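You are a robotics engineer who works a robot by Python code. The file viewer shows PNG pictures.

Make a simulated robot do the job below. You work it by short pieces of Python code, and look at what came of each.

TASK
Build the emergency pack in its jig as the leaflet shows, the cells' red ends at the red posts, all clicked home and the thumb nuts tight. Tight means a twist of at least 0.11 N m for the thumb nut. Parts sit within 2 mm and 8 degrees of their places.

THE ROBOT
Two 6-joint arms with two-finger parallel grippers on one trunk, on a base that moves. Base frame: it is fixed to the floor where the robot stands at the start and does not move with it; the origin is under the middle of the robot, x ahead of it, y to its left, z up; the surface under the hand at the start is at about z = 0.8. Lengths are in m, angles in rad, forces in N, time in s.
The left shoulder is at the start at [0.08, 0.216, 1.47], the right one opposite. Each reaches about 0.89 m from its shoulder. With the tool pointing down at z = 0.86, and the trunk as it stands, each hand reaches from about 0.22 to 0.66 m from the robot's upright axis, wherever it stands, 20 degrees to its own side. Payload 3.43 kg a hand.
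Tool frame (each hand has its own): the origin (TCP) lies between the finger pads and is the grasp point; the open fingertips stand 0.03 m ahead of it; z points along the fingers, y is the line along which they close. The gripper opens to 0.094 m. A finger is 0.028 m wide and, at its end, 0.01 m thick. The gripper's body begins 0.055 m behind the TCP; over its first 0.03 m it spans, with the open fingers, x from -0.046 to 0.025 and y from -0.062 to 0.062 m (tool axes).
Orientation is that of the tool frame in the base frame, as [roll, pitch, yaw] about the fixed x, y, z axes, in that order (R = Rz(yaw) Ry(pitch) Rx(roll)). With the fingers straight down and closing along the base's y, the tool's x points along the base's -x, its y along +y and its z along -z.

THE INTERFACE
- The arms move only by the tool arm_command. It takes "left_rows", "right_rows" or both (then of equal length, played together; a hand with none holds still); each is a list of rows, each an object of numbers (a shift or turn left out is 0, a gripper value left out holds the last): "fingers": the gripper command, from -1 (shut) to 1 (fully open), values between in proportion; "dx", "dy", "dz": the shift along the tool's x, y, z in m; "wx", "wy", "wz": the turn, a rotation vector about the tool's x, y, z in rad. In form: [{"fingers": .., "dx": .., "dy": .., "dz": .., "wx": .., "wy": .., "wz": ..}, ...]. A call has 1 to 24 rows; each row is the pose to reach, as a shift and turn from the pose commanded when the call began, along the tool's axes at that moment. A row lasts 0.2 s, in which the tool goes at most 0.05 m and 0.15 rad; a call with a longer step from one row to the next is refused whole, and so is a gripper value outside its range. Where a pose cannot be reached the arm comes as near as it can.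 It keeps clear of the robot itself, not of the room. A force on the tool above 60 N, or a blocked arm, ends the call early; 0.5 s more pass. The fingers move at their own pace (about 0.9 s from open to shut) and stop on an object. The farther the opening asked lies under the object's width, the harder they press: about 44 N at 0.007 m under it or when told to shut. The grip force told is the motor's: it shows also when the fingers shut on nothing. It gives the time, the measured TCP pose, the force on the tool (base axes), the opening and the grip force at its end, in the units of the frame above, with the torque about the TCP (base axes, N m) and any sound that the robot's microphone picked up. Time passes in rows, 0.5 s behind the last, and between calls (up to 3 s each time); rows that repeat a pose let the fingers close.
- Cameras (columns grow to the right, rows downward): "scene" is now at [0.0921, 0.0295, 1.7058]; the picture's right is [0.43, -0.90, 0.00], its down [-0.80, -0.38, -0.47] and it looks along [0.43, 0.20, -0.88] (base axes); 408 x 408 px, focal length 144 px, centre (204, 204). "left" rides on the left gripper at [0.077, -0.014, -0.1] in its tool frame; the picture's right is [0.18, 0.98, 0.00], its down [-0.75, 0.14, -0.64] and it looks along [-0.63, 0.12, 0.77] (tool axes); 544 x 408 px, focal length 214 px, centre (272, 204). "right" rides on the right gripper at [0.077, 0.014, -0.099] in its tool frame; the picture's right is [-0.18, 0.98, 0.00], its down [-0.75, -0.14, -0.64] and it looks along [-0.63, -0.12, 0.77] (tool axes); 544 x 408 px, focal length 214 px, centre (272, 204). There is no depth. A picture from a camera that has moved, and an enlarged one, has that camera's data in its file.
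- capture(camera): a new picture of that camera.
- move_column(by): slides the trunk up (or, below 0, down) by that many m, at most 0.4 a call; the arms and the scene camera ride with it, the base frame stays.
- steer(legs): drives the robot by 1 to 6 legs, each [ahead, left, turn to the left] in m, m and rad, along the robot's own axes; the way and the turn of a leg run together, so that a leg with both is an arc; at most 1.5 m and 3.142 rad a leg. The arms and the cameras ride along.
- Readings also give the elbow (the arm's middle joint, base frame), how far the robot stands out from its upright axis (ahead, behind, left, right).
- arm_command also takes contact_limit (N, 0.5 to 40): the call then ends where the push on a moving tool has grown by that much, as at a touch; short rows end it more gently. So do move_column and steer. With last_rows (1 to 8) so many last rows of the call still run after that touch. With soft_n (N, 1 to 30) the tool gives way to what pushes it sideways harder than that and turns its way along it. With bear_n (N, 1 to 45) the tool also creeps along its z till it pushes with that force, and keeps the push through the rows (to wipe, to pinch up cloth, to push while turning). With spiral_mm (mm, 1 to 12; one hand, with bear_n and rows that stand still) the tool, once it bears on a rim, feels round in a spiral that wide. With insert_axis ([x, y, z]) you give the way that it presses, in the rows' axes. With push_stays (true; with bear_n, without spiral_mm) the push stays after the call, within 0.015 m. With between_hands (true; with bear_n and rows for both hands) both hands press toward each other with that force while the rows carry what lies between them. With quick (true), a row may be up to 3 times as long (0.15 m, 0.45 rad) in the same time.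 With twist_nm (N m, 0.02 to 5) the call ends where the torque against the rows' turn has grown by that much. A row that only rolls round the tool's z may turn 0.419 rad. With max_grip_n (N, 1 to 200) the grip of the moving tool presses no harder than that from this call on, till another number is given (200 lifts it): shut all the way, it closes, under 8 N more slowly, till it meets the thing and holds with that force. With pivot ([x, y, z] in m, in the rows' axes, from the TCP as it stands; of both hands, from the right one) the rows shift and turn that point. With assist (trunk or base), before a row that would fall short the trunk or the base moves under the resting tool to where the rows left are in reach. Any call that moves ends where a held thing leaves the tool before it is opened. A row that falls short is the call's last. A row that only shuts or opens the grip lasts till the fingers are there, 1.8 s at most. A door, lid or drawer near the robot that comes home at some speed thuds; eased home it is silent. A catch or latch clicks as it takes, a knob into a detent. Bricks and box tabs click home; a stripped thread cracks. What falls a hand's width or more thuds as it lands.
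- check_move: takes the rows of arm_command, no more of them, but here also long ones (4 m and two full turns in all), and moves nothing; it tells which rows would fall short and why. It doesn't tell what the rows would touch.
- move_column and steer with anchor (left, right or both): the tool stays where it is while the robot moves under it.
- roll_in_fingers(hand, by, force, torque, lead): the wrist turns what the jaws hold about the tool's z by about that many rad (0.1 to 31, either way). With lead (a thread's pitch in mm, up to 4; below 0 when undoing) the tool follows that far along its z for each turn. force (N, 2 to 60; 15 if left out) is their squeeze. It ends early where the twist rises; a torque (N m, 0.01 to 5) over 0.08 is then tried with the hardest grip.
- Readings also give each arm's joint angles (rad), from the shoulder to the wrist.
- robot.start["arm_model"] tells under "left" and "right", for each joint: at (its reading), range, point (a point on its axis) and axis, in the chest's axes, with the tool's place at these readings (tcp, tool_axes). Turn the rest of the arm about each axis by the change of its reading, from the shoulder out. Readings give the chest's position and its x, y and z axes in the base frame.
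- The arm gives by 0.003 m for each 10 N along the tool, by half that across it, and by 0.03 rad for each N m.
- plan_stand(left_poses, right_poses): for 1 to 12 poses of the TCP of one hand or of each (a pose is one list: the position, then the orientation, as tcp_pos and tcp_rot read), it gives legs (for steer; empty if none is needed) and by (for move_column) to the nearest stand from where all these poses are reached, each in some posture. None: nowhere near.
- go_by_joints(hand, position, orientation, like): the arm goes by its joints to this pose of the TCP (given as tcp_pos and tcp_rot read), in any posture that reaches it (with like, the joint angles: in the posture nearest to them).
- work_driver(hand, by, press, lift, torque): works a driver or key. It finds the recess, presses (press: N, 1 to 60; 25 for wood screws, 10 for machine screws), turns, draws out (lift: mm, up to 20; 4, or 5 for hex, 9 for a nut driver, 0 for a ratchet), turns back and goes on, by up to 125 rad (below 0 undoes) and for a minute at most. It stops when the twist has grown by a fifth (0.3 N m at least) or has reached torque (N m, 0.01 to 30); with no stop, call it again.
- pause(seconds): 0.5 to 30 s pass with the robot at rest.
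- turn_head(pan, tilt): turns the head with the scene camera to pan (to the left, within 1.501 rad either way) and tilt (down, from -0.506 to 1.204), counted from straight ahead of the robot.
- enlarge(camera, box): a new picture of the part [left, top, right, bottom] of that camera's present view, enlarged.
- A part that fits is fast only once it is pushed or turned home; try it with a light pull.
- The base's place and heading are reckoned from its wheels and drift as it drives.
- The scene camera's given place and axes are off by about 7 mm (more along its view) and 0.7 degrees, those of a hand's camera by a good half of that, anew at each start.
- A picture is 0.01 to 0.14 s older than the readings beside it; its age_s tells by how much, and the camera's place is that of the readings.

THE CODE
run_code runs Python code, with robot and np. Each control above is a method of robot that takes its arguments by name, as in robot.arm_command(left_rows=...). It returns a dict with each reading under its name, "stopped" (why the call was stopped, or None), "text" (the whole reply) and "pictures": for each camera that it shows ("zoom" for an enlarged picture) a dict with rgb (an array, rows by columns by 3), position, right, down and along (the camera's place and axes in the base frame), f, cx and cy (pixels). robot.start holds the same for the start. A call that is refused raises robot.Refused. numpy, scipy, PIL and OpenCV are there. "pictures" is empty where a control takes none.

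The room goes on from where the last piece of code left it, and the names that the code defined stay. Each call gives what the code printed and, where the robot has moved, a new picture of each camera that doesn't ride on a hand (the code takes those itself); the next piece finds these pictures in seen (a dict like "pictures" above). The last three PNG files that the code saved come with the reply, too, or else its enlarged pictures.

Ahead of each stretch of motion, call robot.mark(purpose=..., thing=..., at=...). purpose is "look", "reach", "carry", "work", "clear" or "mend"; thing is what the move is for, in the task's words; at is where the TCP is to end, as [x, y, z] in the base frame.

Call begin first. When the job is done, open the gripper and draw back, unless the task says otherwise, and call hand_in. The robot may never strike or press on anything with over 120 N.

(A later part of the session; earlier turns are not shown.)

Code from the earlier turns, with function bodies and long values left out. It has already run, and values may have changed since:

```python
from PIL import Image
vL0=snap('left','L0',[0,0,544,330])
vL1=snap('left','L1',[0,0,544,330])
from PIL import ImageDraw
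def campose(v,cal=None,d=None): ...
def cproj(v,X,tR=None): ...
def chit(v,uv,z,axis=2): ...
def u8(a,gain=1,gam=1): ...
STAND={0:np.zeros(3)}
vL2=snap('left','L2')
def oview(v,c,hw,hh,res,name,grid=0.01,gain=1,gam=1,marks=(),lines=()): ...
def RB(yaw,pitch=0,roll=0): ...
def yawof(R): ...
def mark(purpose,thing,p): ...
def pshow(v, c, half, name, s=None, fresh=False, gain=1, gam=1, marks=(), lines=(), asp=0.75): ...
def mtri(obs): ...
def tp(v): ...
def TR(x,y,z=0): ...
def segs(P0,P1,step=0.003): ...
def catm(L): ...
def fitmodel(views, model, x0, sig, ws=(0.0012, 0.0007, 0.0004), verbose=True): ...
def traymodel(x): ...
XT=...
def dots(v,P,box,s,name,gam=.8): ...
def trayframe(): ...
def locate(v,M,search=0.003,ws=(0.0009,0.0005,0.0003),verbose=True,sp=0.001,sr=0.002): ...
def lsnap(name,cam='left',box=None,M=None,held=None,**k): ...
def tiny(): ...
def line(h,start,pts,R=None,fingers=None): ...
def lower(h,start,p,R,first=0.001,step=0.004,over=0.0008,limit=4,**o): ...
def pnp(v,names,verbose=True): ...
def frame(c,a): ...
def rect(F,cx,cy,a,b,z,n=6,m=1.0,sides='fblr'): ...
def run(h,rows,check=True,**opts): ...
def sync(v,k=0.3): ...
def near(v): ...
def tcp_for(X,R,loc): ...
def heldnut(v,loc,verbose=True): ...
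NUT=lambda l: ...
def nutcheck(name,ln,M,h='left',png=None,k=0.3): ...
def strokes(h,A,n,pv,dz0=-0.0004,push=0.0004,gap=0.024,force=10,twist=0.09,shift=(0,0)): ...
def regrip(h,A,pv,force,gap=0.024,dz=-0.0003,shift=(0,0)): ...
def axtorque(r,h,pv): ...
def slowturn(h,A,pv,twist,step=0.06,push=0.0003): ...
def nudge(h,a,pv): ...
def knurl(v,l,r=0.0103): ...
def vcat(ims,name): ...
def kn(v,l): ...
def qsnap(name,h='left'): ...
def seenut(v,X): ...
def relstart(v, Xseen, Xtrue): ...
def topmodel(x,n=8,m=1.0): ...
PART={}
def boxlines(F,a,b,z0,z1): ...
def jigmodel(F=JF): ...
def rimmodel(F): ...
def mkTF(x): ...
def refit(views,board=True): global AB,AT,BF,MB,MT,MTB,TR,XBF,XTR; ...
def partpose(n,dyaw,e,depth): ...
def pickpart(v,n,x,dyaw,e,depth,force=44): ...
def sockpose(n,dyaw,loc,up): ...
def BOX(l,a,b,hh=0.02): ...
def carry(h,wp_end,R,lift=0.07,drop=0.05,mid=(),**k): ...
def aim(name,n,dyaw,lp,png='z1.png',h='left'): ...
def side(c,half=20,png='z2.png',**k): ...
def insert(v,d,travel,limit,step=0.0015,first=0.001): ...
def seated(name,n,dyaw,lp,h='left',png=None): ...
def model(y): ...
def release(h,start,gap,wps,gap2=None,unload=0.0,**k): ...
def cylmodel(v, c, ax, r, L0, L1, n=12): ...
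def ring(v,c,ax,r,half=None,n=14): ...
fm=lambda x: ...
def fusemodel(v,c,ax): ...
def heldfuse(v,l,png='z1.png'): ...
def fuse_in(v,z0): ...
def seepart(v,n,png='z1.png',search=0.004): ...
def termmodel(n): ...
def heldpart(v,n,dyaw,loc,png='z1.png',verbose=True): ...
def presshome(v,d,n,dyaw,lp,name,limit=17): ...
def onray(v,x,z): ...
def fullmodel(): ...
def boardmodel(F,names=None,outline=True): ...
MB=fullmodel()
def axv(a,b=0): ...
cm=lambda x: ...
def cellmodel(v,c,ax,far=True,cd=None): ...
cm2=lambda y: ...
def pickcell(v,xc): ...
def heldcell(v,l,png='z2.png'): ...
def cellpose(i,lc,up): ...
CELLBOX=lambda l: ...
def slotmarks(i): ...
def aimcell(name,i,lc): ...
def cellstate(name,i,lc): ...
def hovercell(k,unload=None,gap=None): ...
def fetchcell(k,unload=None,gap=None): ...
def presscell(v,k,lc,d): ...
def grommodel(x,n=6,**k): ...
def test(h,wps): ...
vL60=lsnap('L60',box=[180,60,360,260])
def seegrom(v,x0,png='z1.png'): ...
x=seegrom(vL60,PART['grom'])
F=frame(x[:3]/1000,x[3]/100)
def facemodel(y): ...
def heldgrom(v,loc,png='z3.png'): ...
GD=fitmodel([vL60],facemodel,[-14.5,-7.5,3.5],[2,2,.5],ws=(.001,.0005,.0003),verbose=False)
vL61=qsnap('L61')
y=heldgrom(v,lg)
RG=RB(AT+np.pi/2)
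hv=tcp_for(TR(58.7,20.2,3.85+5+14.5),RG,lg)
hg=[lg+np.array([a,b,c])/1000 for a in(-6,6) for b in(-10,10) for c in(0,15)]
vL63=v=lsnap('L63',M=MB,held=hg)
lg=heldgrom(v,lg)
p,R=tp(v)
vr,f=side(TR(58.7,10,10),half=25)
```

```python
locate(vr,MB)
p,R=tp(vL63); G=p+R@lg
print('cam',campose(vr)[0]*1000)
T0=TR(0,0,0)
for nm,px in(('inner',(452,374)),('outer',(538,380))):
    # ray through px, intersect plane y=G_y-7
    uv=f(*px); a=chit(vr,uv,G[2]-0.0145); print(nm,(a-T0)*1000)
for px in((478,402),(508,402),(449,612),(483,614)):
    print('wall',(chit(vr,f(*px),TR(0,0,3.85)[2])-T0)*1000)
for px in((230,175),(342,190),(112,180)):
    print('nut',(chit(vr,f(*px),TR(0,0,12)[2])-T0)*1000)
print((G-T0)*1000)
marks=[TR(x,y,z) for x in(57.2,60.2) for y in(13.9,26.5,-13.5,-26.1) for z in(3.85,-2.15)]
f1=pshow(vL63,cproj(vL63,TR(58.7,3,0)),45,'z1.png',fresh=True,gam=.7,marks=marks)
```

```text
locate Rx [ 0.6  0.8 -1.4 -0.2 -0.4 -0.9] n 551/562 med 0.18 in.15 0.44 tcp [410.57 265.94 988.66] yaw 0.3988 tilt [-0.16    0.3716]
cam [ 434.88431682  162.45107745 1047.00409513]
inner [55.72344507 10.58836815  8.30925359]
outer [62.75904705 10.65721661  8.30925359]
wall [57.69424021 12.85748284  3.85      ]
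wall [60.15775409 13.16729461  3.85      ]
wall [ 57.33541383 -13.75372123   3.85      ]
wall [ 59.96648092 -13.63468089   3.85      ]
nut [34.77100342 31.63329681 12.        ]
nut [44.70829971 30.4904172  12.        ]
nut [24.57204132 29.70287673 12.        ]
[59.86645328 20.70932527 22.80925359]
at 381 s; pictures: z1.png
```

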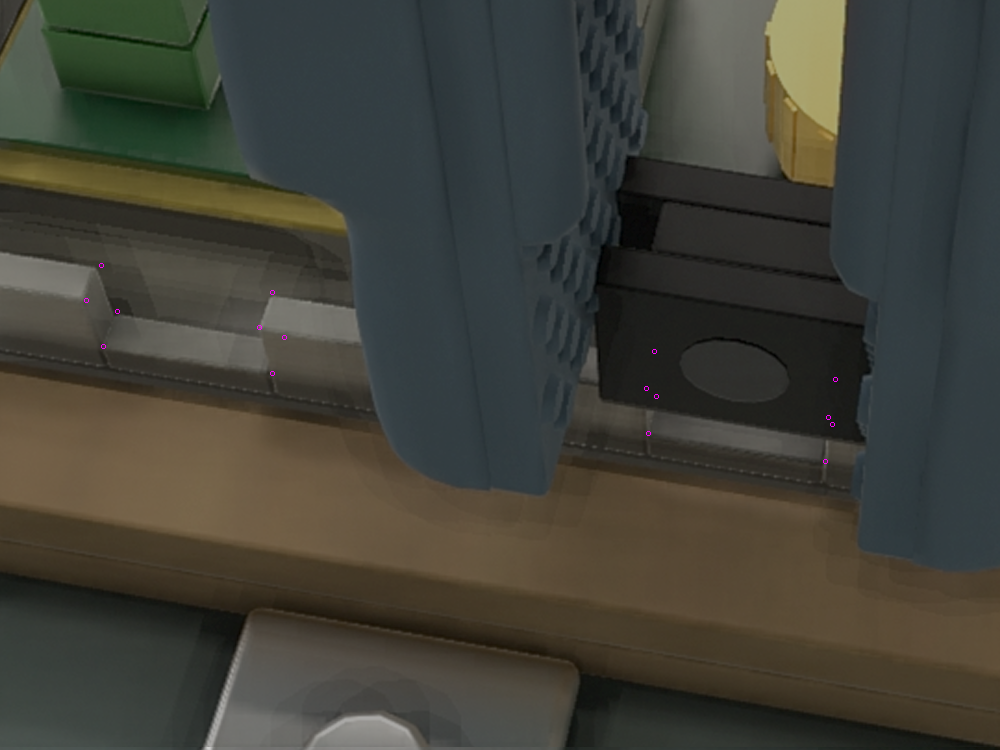

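```python
mark('work','black grommet',tcp_for(TR(58.7,20.2,12),RG,lg))
r=insert(vL63,(-0.00075,-0.0006),0.019,14,step=0.0012)
print(r['text'][-400:])
vL64=v=lsnap('L64',M=MB,held=hg)
l2=heldgrom(v,lg)
p,R=tp(v); print('grommet top',(p+R@l2-TR(58.7,20.2,0))*1000,'tips',(p[2]-.03-T0[2])*1000)
pshow(v,cproj(v,TR(58.7,12,3)),45,'z1.png',fresh=True,gam=.7,marks=marks)
vr,f=side(TR(58.7,10,5),half=25)
```

```text
t=385.0 stopped=stopped in row 16 (left hand): the force on the tool changed by as much as was asked; the commanded pose now lies on the row's line, as far along as the tool got chest=1.390
 left b=[415.3 464.4 850.4] yaw=1.5620 tilt=[0.0017 0.0034] F=[-0.9 -0.1  1.9] T=[-0.04  0.01 -0.02] gap=17.4 gf=23.6
  >> stopped in row 16 (left hand): the force on the tool changed by as much as was asked; the commanded pose now lies on the row's line, as far along as the tool got
  (CMD reset)
x, y, heading: [0.0303, -0.0822, 0.002]
stands out: [0.613, 0.368, 0.358, 0.359]
chest position: [0.0321, -0.0851, 1.3899]
chest axes: [[1.0, -0.0002, 0.0003], [0.0002, 1.0, -0.0001], [-0.0003, 0.0001, 1.0]]
head pan, tilt: [0.443, 1.079]
stopped in row 16 (left hand): the force on the tool changed by as much as was asked; the commanded pose now lies on the row's line, as far along as the tool got
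locate L64 [ 2.4 -1.   0.5 -1.4  0.1 -0.2] n 60/80 med 0.08 in.15 0.51 tcp [417.68 463.25 850.96] yaw 1.5618 tilt [0.0016 0.0019]
fit [-2.654, 0.13, 23.762] [('L64', 62, '0.04')]
grommet top [ 0.13886996  0.15151829 12.93925378] tips 6.706108697044466
at 385 s; pictures: scene, z3.png, z1.png, z2.png
```

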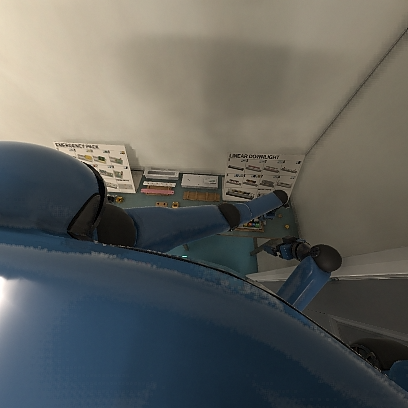

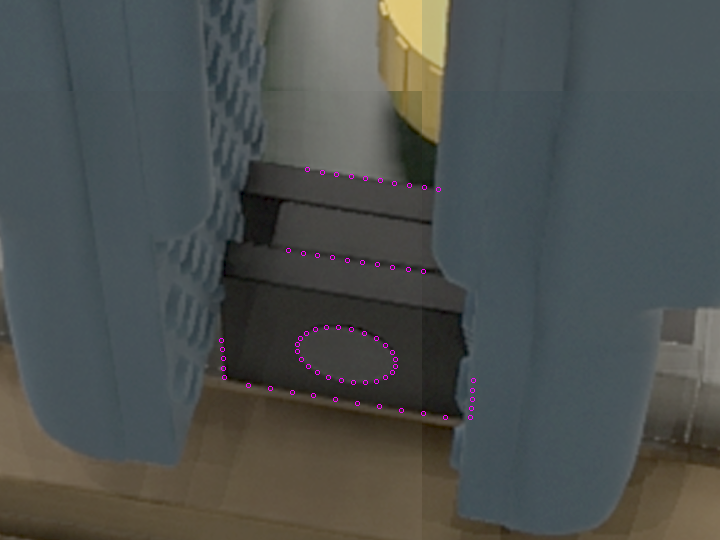

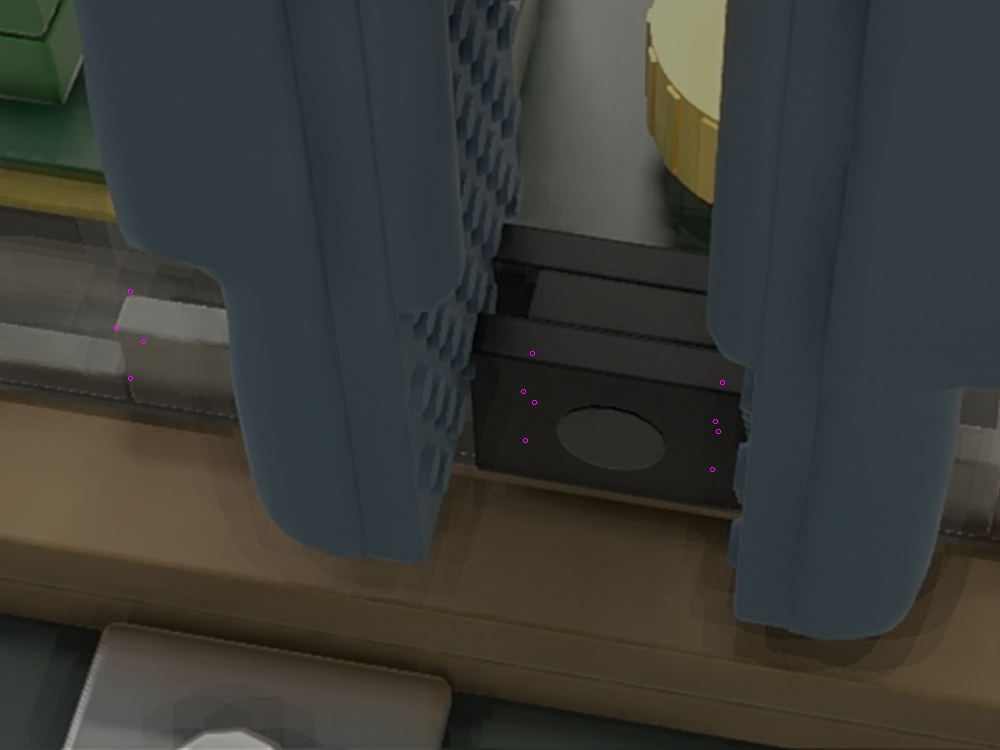

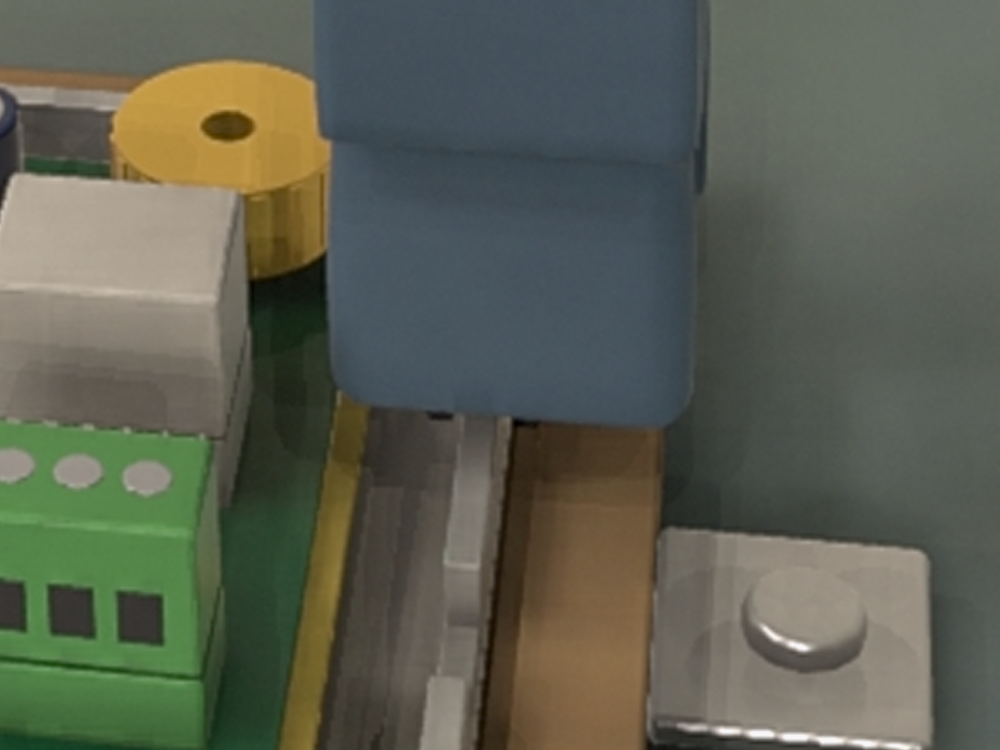

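```python
r=insert(vL64,(0,0),0.016,24,step=0.001,first=0.002)
print([l for l in r['text'].split('\n') if 'heard' in l or 'sound' in l])
vL65=v=lsnap('L65',M=MB,held=hg)
l2=heldgrom(v,lg)
p,R=tp(v); print('grommet top',(p+R@l2-TR(58.7,20.2,0))*1000,'tips',(p[2]-.03-T0[2])*1000)
pshow(v,cproj(v,TR(58.7,12,3)),45,'z1.png',fresh=True,gam=.7,marks=marks)
vr,f=side(TR(58.7,10,5),half=25)
```

```text
t=387.9 stopped=stopped in row 12 (left hand): the force on the tool changed by as much as was asked; the commanded pose now lies on the row's line, as far along as the tool got chest=1.389
 left b=[418.  464.4 850.7] yaw=1.5644 tilt=[-0.0011 -0.0003] F=[-2.  -2.6  3.4] T=[-0.07  0.07 -0.01] gap=17.4 gf=23.5
  >> stopped in row 12 (left hand): the force on the tool changed by as much as was asked; the commanded pose now lies on the row's line, as far along as the tool got
  (CMD reset)
[]
locate L65 [ 0.9 -0.8  0.  -1.9  0.  -1.3] n 59/68 med 0.08 in.15 0.63 tcp [418.84 463.54 850.75] yaw 1.5630 tilt [-0.0011 -0.0022]
fit [-2.806, 0.102, 23.363] [('L65', 63, '0.08')]
grommet top [ 1.08550773  0.37355993 13.14646855] tips 6.505685000833372
at 388 s; pictures: scene, z3.png, z1.png, z2.png
```

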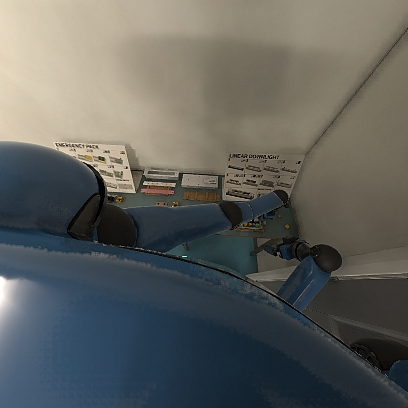

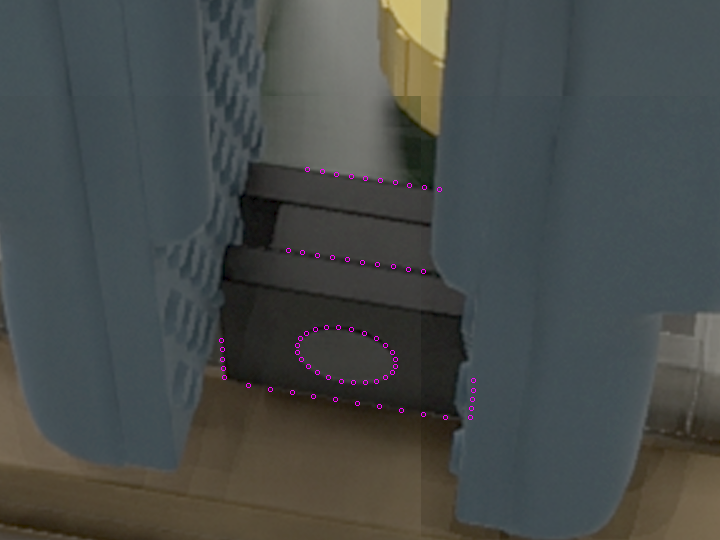

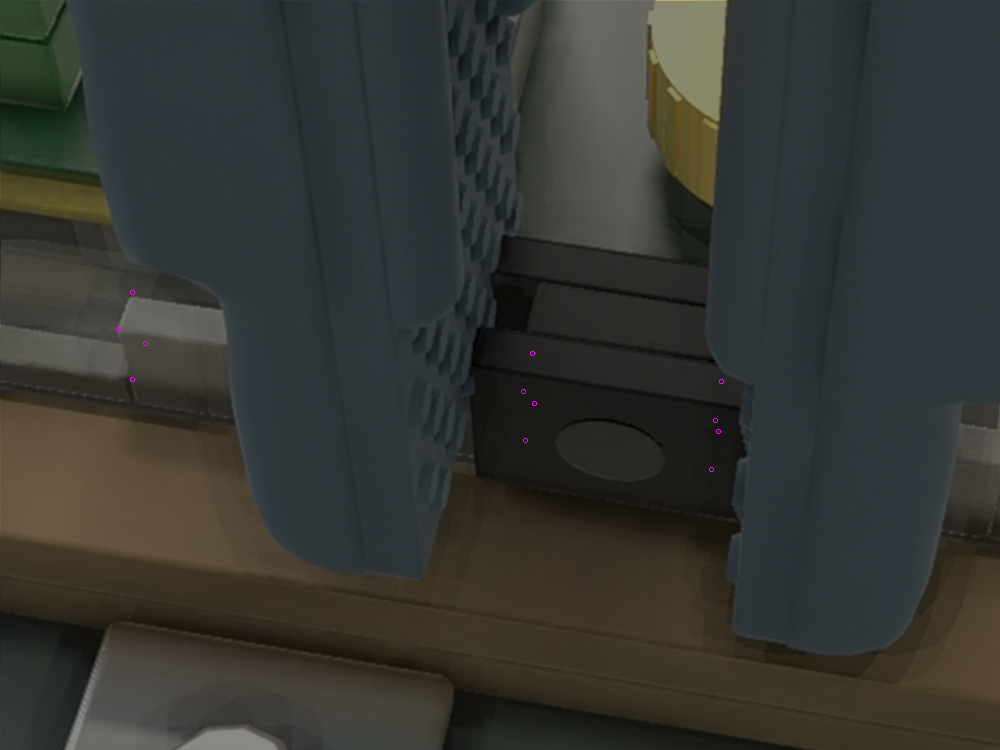

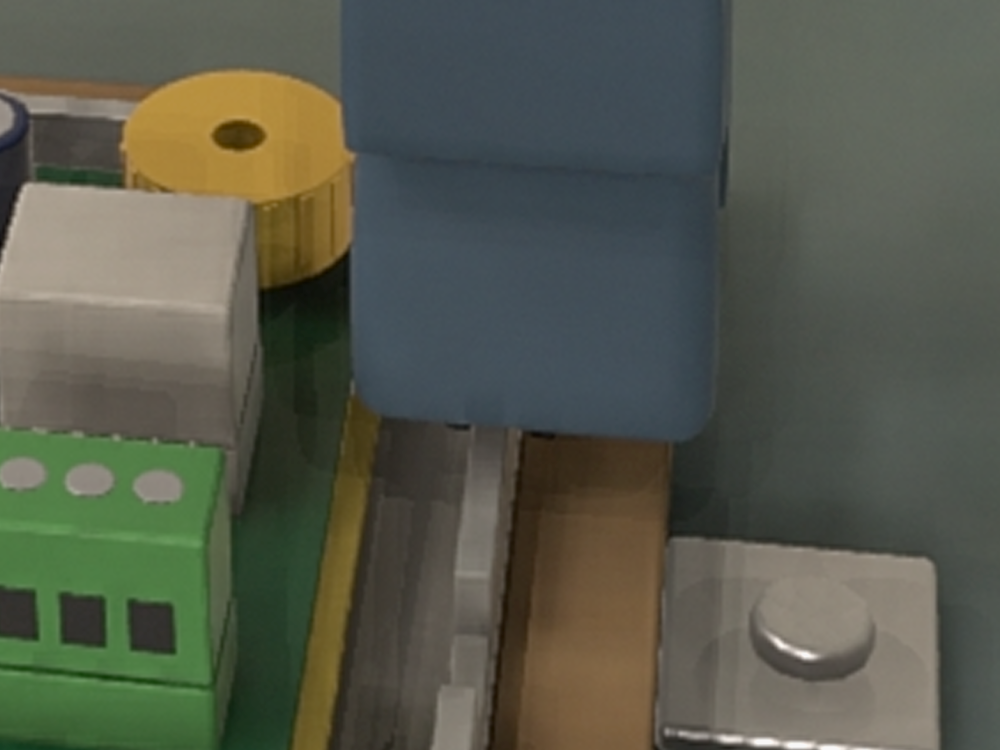

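```python
print(XT)
import os
print(sorted(os.listdir('.'))[:80])
for n in ['vL1','vL2','vL0','vS1','vS2']:
    v=globals()[n]; print(n,v.keys(), np.round(campose(v)[0]*1000), [ (np.round(z['box']).tolist() if 'box' in z else list(z.keys())) for z in v.get('zooms',v.get('z',[]))][:50])
```

```text
[ -48.04312052   48.29684627 -186.06439331   60.21884468    3.84285962
    3.06114178  -60.52016825   60.81297137 -198.61051673   72.82459648
   -2.66954592]
['.link', '.mark', '.new', '.shown', 'l0.png', 'now.json', 'o.png', 'o2.png', 'pics', 'printed.txt', 'r0.png', 't.png', 'z0.png', 'z1.png', 'z2.png', 'z3.png']
vL1 dict_keys(['cam', 'full', 'tiles', 'name', 'tcp', 'stand', 'n', 'd', 'M', 'mask']) [-457.  293. 1129.] []
vL2 dict_keys(['cam', 'full', 'tiles', 'name', 'tcp', 'stand', 'd', 't', 'gap', 'n', 'M', 'mask']) [-365.  294. 1050.] []
vL0 dict_keys(['cam', 'full', 'tiles', 'name', 'tcp', 'stand', 'n', 'd', 'M', 'mask']) [-304.  491. 1118.] []
vS1 dict_keys(['cam', 'full', 'tiles', 'name', 'stand', 'n', 'd']) [   4.   99. 1702.] []
vS2 dict_keys(['cam', 'full', 'tiles', 'name', 'stand', 'd', 't', 'n']) [  95.   99. 1623.] []
at 388 s; pictures: none, as the robot has not moved
```

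```python
ims=[]
for n in ['vL0','vL1','vL2']:
    v=globals()[n]; print(n,len(v['tiles']))
    ims.append(Image.fromarray(v['full']['rgb'][::-1,::-1]))
W=Image.new('RGB',(544*3,408))
for i,I in enumerate(ims): W.paste(I,(544*i,0))
W.save('z1.png')
z=robot.enlarge(camera='scene',box=[60,135,135,200]); Image.fromarray(z['pictures']['zoom']['rgb']).resize((1000,870),Image.LANCZOS).save('z2.png')
print(os.listdir('pics')[:20],len(os.listdir('pics')))
```

```text
vL0 20
vL1 20
vL2 20
['1831_scene.json', '1779_zoom.png', '1115_zoom.png', '669_zoom.json', '1725_zoom.png', '1844_zoom.png', '2219_left.json', '011_zoom.png', '1313_zoom.json', '1369_zoom.json', '106_zoom.png', '2050_zoom.png', '1073_zoom.json', '1919_zoom.png', '2392_zoom.png', '1147_zoom.png', '2388_left.json', '001_scene.png', '1429_zoom.json', '122_zoom.png'] 4956
at 388 s; pictures: z1.png, z2.png
```

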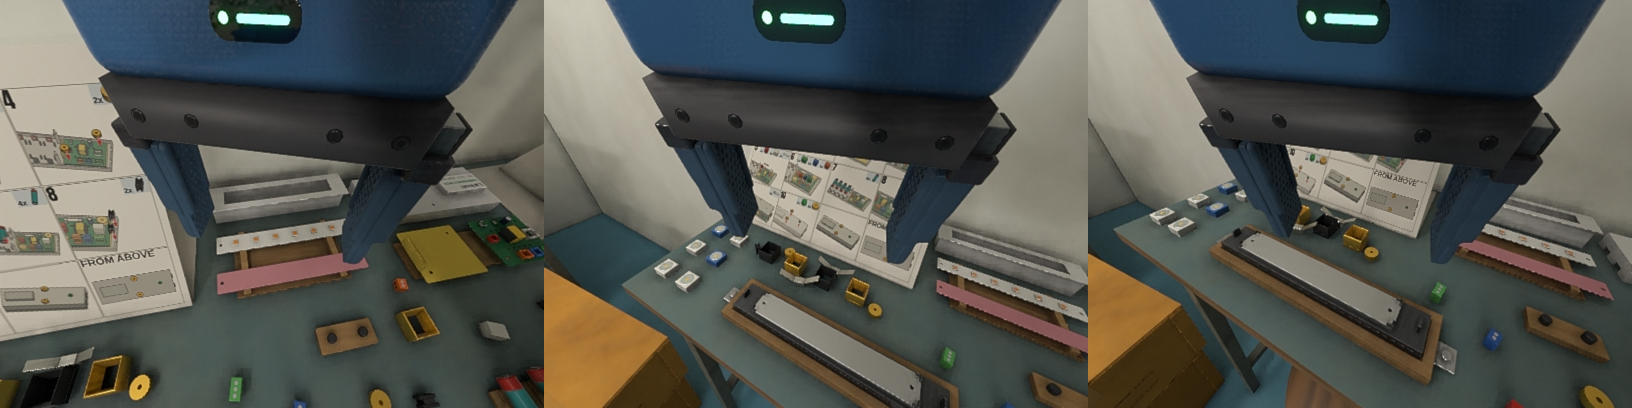

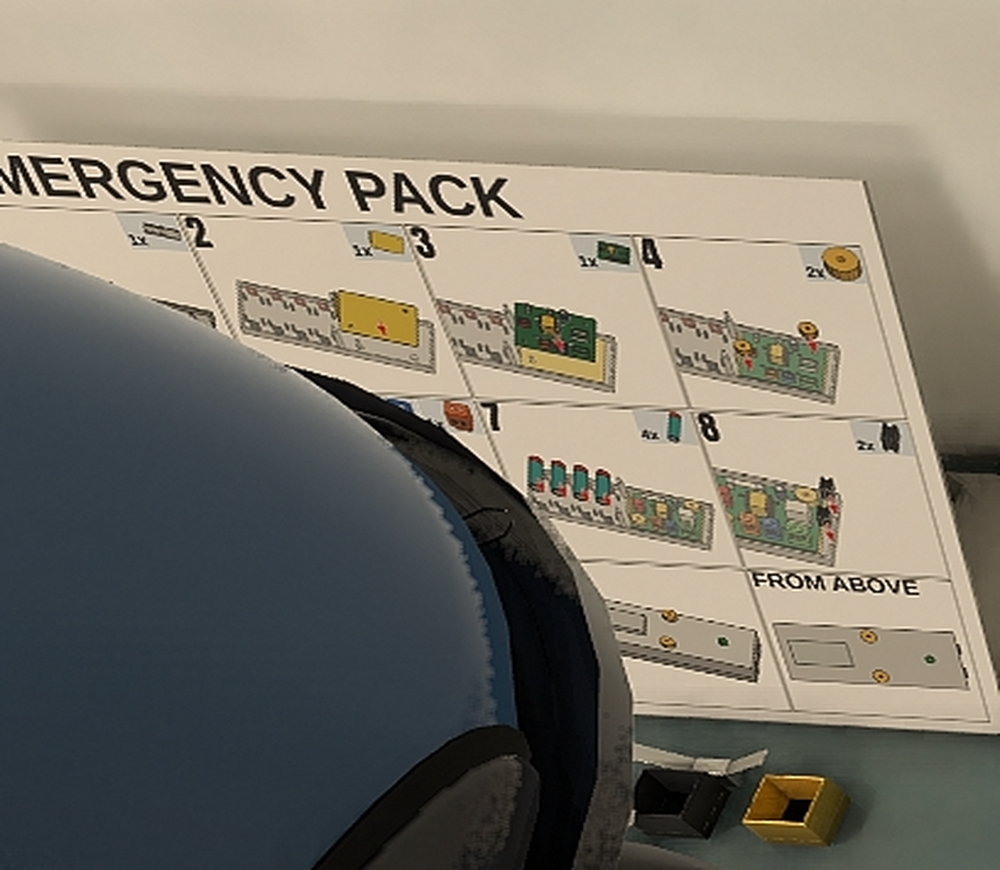

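```python
v=vL0
a=pshow(v,np.array([543-134,407-186]),16,None,s=22,gam=.6).img
b=pshow(v,np.array([543-100,407-228]),36,None,s=10,gam=.8).img
a.save('z1.png'); b.save('z2.png')
c=pshow(v,np.array([543-428,407-398]),20,None,s=18,gam=.5).img; c.save('z3.png')
```

```text
at 388 s; pictures: z1.png, z2.png, z3.png
```

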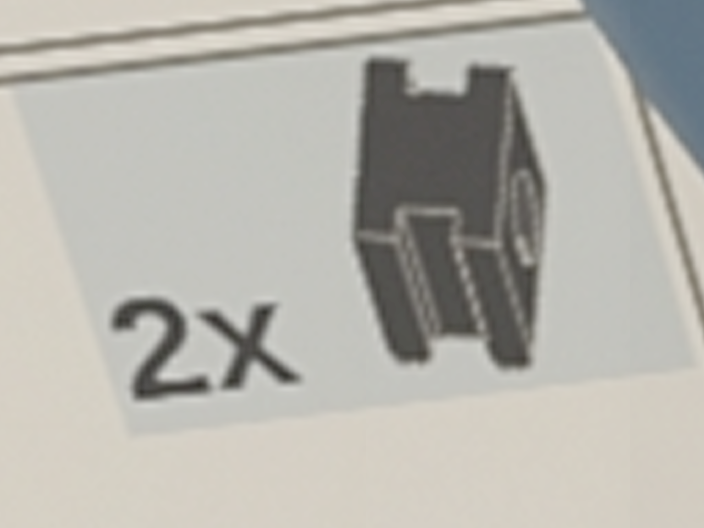

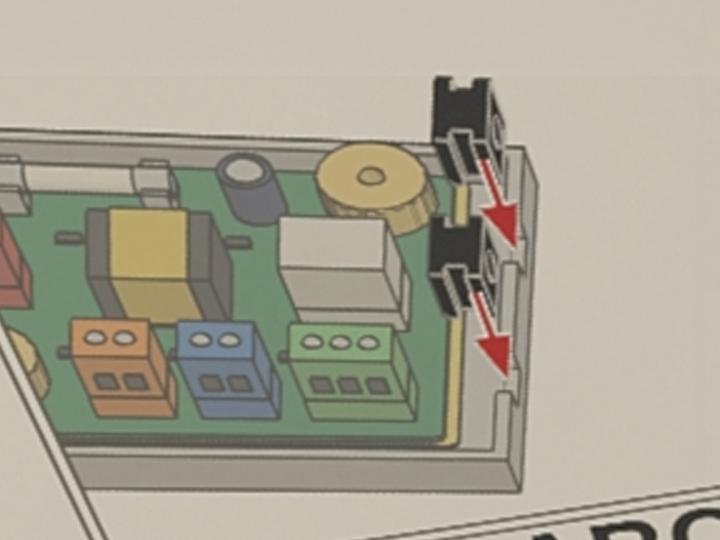

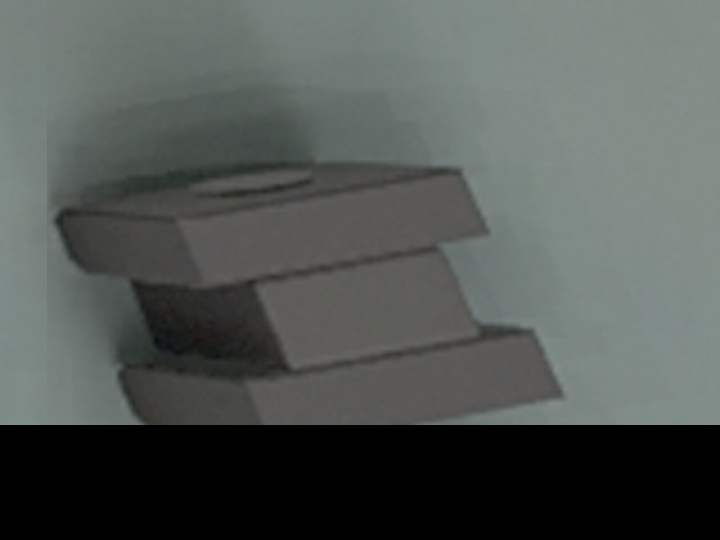

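```python
names=[n for n in globals() if n.startswith('vL') or n.startswith('vR')]
names=sorted([n for n in names if isinstance(globals()[n],dict) and 'full' in globals()[n]],key=lambda s:(s[1],int(''.join(c for c in s if c.isdigit()) or 0)))
for n in names:
    v=globals()[n]
    try:
        cp=campose(v)[0]; out=[]
        for X in ([-.108,.374,0.05],[0.0,0.30,0.1],[-.3,.33,0.45]):
            uv=cproj(v,np.array(X)); zz=(np.array(X)-cp)@campose(v)[1][:,2]
            # must pass in front of the bench edge
            t=(cp[2]-.78)/(cp[2]-X[2]); yb=cp[1]+t*(X[1]-cp[1])
            out.append(int(zz>0 and 0<uv[0]<544 and 0<uv[1]<408 and yb<.345))
        if any(out): print(n,v['stand'],np.round(cp*1000),out)
    except Exception as e: print(n,e)
```

```text
vL13 1 [-248.  328.  937.] [1, 1, 1]
vL53 1 [ 87. 340. 969.] [0, 1, 1]
vL54 1 [ 84. 338. 941.] [1, 1, 1]
vRx 1 [ 435.  160. 1046.] [0, 0, 1]
vR2 1 [ 435.  161. 1048.] [0, 0, 1]
at 388 s; pictures: none, as the robot has not moved
```

```python
W=Image.new('RGB',(1088*2//1,816*2//1))
for i,n in enumerate(['vL13','vL54','vL53','vR2']):
    v=globals()[n]; I=Image.fromarray(u8(v['full']['rgb'][::-1,::-1].astype(float),1.2,.7)).resize((1088,816),Image.LANCZOS)
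    D=ImageDraw.Draw(I)
    for X in np.arange(-.5,.3,.1):
        for Y in (.2,.3,.4):
            P=np.array([X,Y,0]); cp=campose(v)
            if (P-cp[0])@cp[1][:,2]>0:
                uv=cproj(v,P); x,y=(543-uv[0])*2,(407-uv[1])*2
                D.ellipse([x-2,y-2,x+2,y+2],fill=(255,0,255)); D.text((x+3,y),'%d,%d'%(round(X*100),round(Y*100)),fill=(255,255,0))
    I.save('z%d.png'%i) if i<3 else None
```

```text
at 388 s; pictures: z0.png, z1.png, z2.png
```

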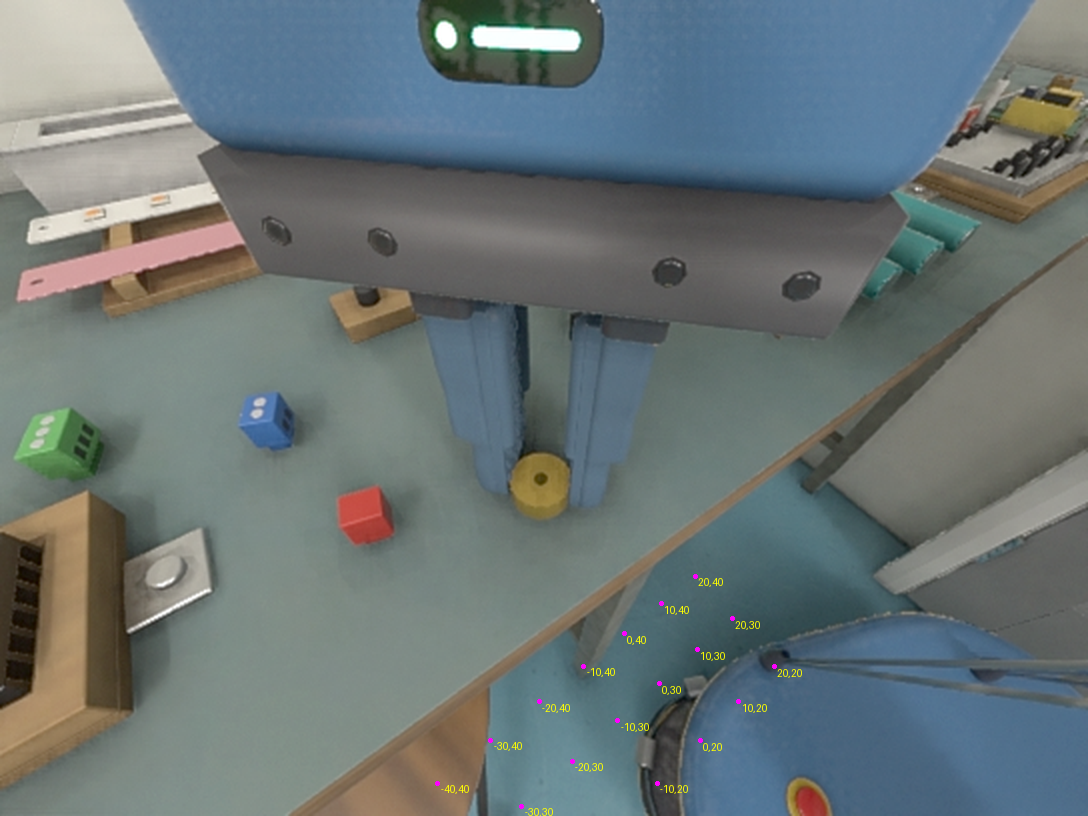

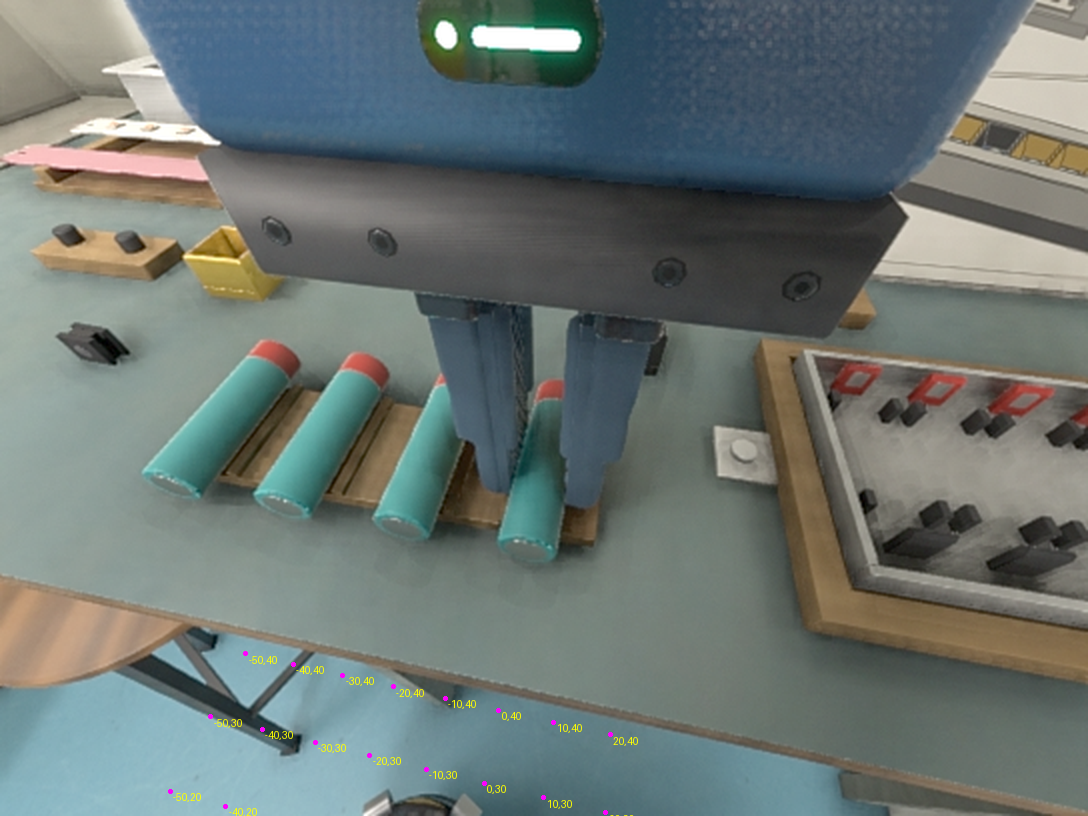

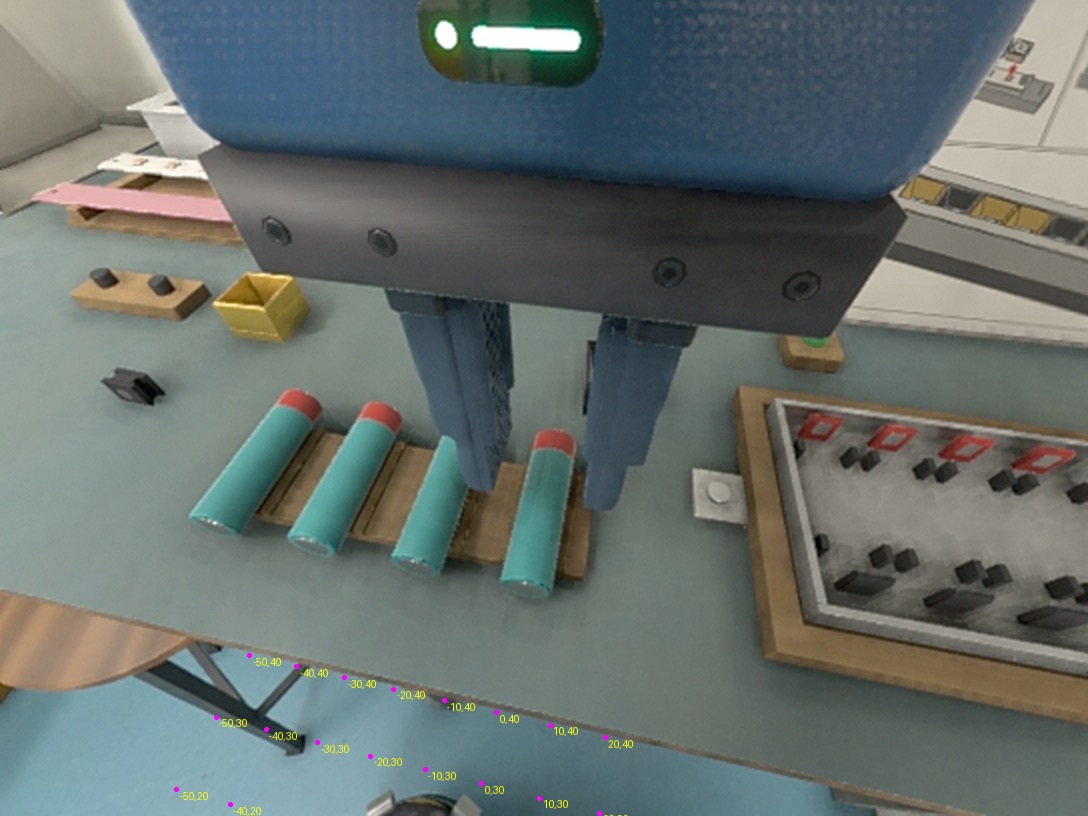

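```python
X=np.array([-.675,.535,.812])
fa=pshow(vL1,cproj(vL1,X),40,'z1.png',s=12,gam=.6,marks=[X])
fb=pshow(vL2,cproj(vL2,X),40,'z2.png',s=12,gam=.6,marks=[X])
fc=pshow(vL0,cproj(vL0,X),60,'z3.png',s=8,gam=.6,marks=[X])
print(STAND)
```

```text
{0: array([0., 0., 0.]), 1: array([ 1.07993521e-03, -5.48440389e-05,  5.77162776e-04])}
at 388 s; pictures: z1.png, z2.png, z3.png
```

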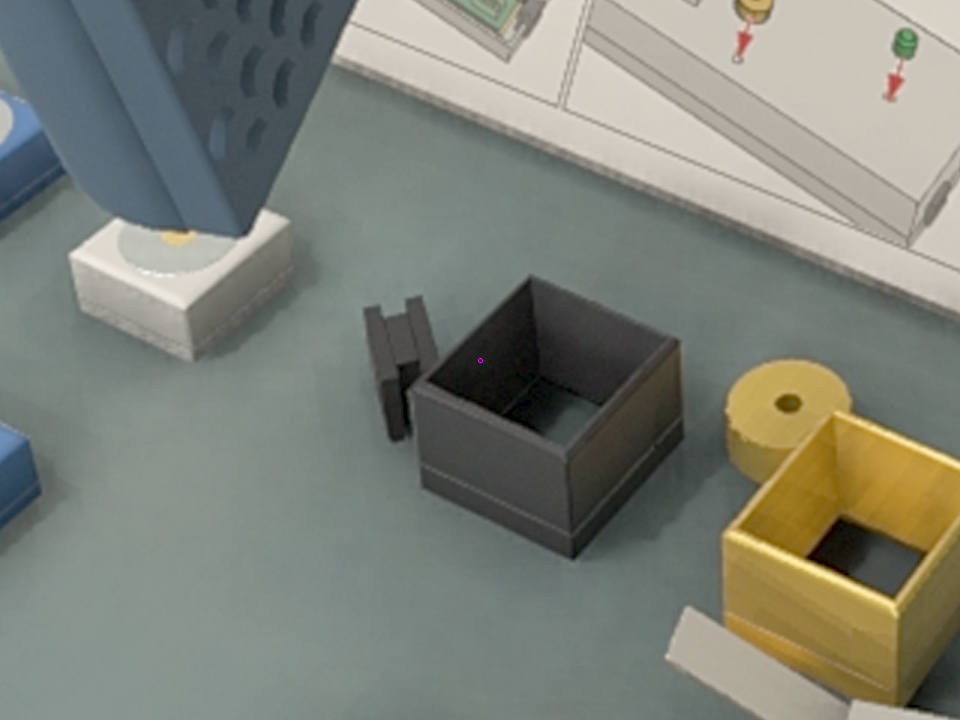

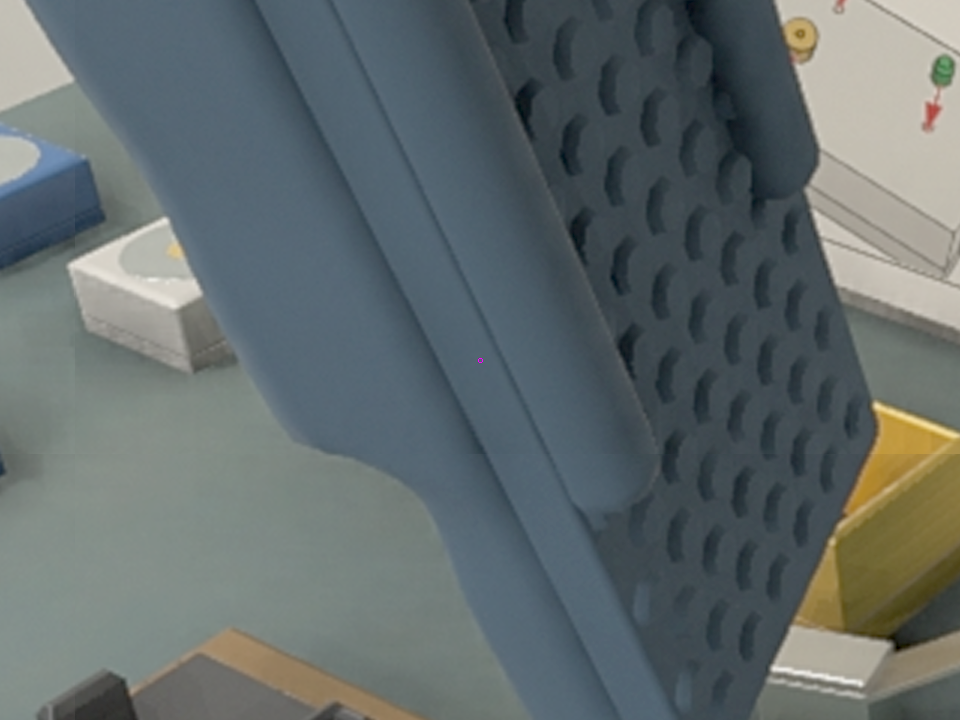

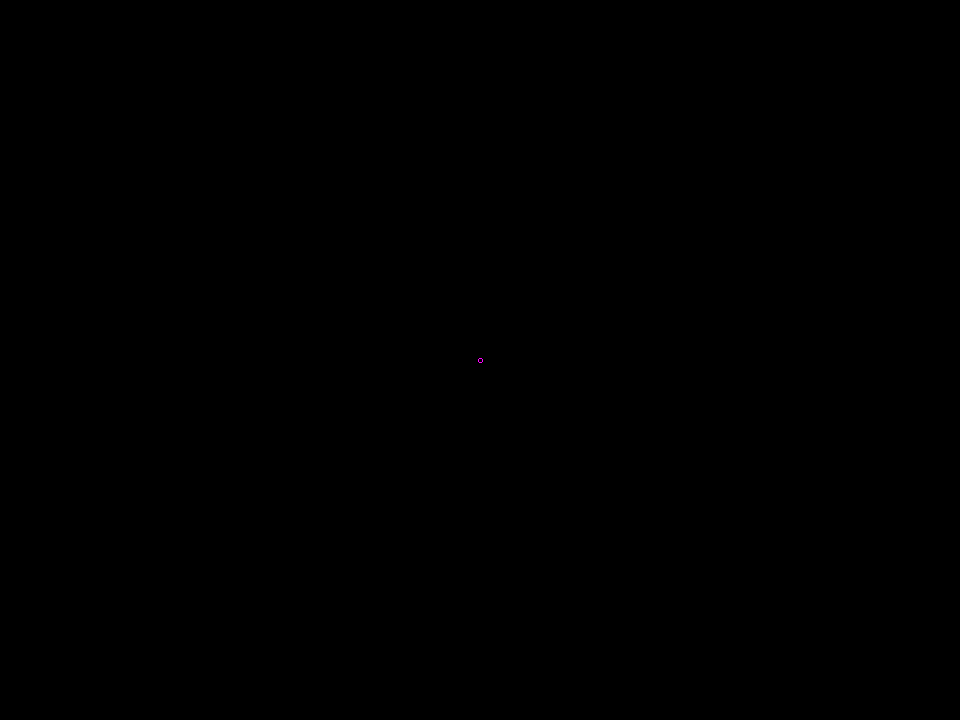

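```python
zb=.8013
def H(px,z): return chit(vL1,fa(*px),z)
def hz(pb,pt):
    B=H(pb,zb); return B,min(np.arange(zb,zb+.05,.0002),key=lambda z:np.linalg.norm(H(pt,z)[:2]-B[:2]))
for nm,pb,pt in (('black',(574,556),(567,457)),('black2',(421,484),(411,389)),('gold',(900,700),(897,605)),('white',(192,358),(185,312)),('grom',(390,440),(381,382))):
    B,z=hz(pb,pt); print(nm,np.round(B*1000,1),round(z*1000,1))
zc=hz((574,556),(567,457))[1]
CUPK=np.array([H(p,zc) for p in((411,389),(567,457),(681,340),(531,275))]); print('black top',np.round(CUPK*1000,1))
CUPG=np.array([H(p,zc) for p in((722,535),(897,605),(1010,480),(837,412))]); print('gold top',np.round(CUPG*1000,1))
WH=np.array([H(p,zb+.012) for p in((70,256),(185,312),(290,220))]); print('white',np.round(WH*1000,1))
GR=np.array([H(p,zb+.0144) for p in((363,310),(381,382),(439,366),(421,296))]); print('grom',np.round(GR*1000,1),GR.mean(0),np.degrees(np.arctan2(*(GR[0]-GR[1])[1::-1])))
print('nut',H((789,403),.8131)*1000)
print('leaflet',[np.round(H(p,zb)*1000,1) for p in((335,65),(900,295))])
oview(vL1,np.array([-.67,.535,.8157]),.09,.065,.00018,'z1.png',gam=.6)
```

```text
black [-642.2  516.1  801.3] 823.9
black2 [-672.8  515.8  801.3] 823.1
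gold [-582.7  518.   801.3] 822.9
white [-724.8  518.7  801.3] 812.1
grom [-683.5  520.9  801.3] 814.9
black top [[-672.1  515.3  823.9]
 [-642.2  516.1  823.9]
 [-641.6  546.1  823.9]
 [-672.   546.   823.9]]
gold top [[-612.7  515.1  823.9]
 [-583.   516.9  823.9]
 [-580.2  546.7  823.9]
 [-611.1  545.4  823.9]]
white [[-750.   518.3  813.3]
 [-723.6  518.   813.3]
 [-724.3  544.5  813.3]]
grom [[-696.6  531.6  815.7]
 [-683.1  520.1  815.7]
 [-677.3  527.7  815.7]
 [-690.5  539.2  815.7]] [-0.68688904  0.52963584  0.8157    ] 139.6072938627221
nut [-624.49878073  551.97646959  813.1       ]
leaflet [array([-757.9,  593.4,  801.3]), array([-628. ,  594.3,  801.3])]
z1.png L1 x0=-760.0 y0=600.0 mm, 0.180 mm/px, z=815.7 cam [-456.6  293.4 1129.1]
at 388 s; pictures: z1.png
```

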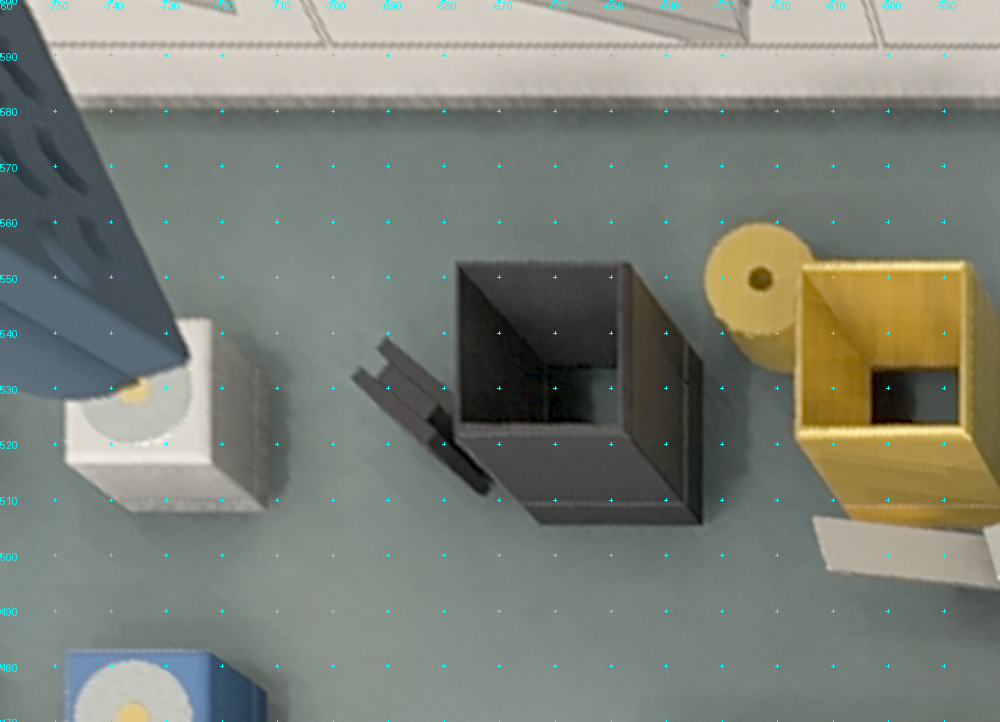

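```python
print(PART)
for d in (.14,.15,.16,.17):
    print(d); test('left',[([.3,.45,.94],RB(1.3)),([-.697+d,.538,.93],RB(.866)),([-.697+d,.538,.838],RB(.866))])
# leaflet lean: same printed points in two views
print(mtri([(vL1,fa(905,44)),(vL2,fb(943,70))]), mtri([(vL1,fa(908,243)),(vL2,fb(948,275))]))
ZT=lambda px,z:np.round((chit(vr,f(*px),TR(0,0,z)[2])-T0)*1000,1)
locate(vr,MB)
for z in (14,17,20,23): print(z,'relay',ZT((250,202),z),ZT((230,305),z),'green',ZT((222,448),z),ZT((207,537),z))
print('base',ZT((262,380),0),ZT((218,745),0))
```

```text
{'red': array([-260.86356134,  408.84321213,  820.24391094,  -23.97778961,
          5.98057054,    5.14576518]), 'white': array([-20.71749207, 490.62759908, 819.80756217, -39.33508423,
         9.78151182,   7.72934795]), 'green': array([-340.54502044,  494.10628318,  820.0939513 ,  136.25603582,
          9.50100565,    5.62      ]), 'blue': array([-278.26673545,  465.53313007,  820.15      ,  122.62383044,
          6.96      ,    5.62      ]), 'orange': array([-104.29497286,  563.09619418,  820.23415509, -181.46637545,
          6.95984124,    5.62      ]), 'grom': array([-143.85845731,  447.7158734 ,  816.2       ,   -5.99698573,
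          9.        ,    5.        ])}
0.14
left hand would fall short: row 2, 3 (row 2: joint 5 at its end (1 is at the shoulder); short by 0.682 m and 0.349 rad; the last pose is in reach with the trunk moved by -0.05 m; with assist the robot looks for a place from which the rows are in reach)
0.15
left hand would fall short: row 2, 3 (row 2: joint 5 at its end (1 is at the shoulder); short by 0.675 m and 0.349 rad; the last pose is in reach with the trunk moved by -0.05 m; with assist the robot looks for a place from which the rows are in reach)
0.16
left hand would fall short: row 2, 3 (row 2: joint 5 at its end (1 is at the shoulder); short by 0.656 m and 0.349 rad; the last pose is in reach with the trunk moved by -0.15 m; with assist the robot looks for a place from which the rows are in reach)
0.17
left hand would fall short: row 2 (row 2: joint 5 at its end (1 is at the shoulder); short by 0.649 m and 0.349 rad; the last pose is in reach with the trunk moved by -0.15 m; with assist the robot looks for a place from which the rows are in reach)
(array([-0.6372949 ,  0.61014641,  0.84467096]), array([0.01, 0.01])) (array([-0.62696317,  0.5951003 ,  0.813876  ]), array([0.1, 0.1]))
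locate Rx [ 0.2  0.3 -1.4  2.1  0.2 -0.4] n 545/563 med 0.19 in.15 0.39 tcp [411.09 263.93 989.64] yaw 0.4013 tilt [-0.1616  0.374 ]
14 relay [37.2 19.  14. ] [37.3  4.5 14. ] green [ 39.  -13.9  14. ] [ 39.2 -24.6  14. ]
17 relay [37.8 14.9 17. ] [37.9  0.6 17. ] green [ 39.6 -17.5  17. ] [ 39.8 -28.1  17. ]
20 relay [38.4 10.7 20. ] [38.5 -3.4 20. ] green [ 40.1 -21.2  20. ] [ 40.3 -31.6  20. ]
23 relay [39.   6.6 23. ] [39.1 -7.3 23. ] green [ 40.7 -24.9  23. ] [ 40.9 -35.2  23. ]
base [38.7 12.7  0. ] [ 40.6 -31.9   0. ]
at 388 s; pictures: scene
```

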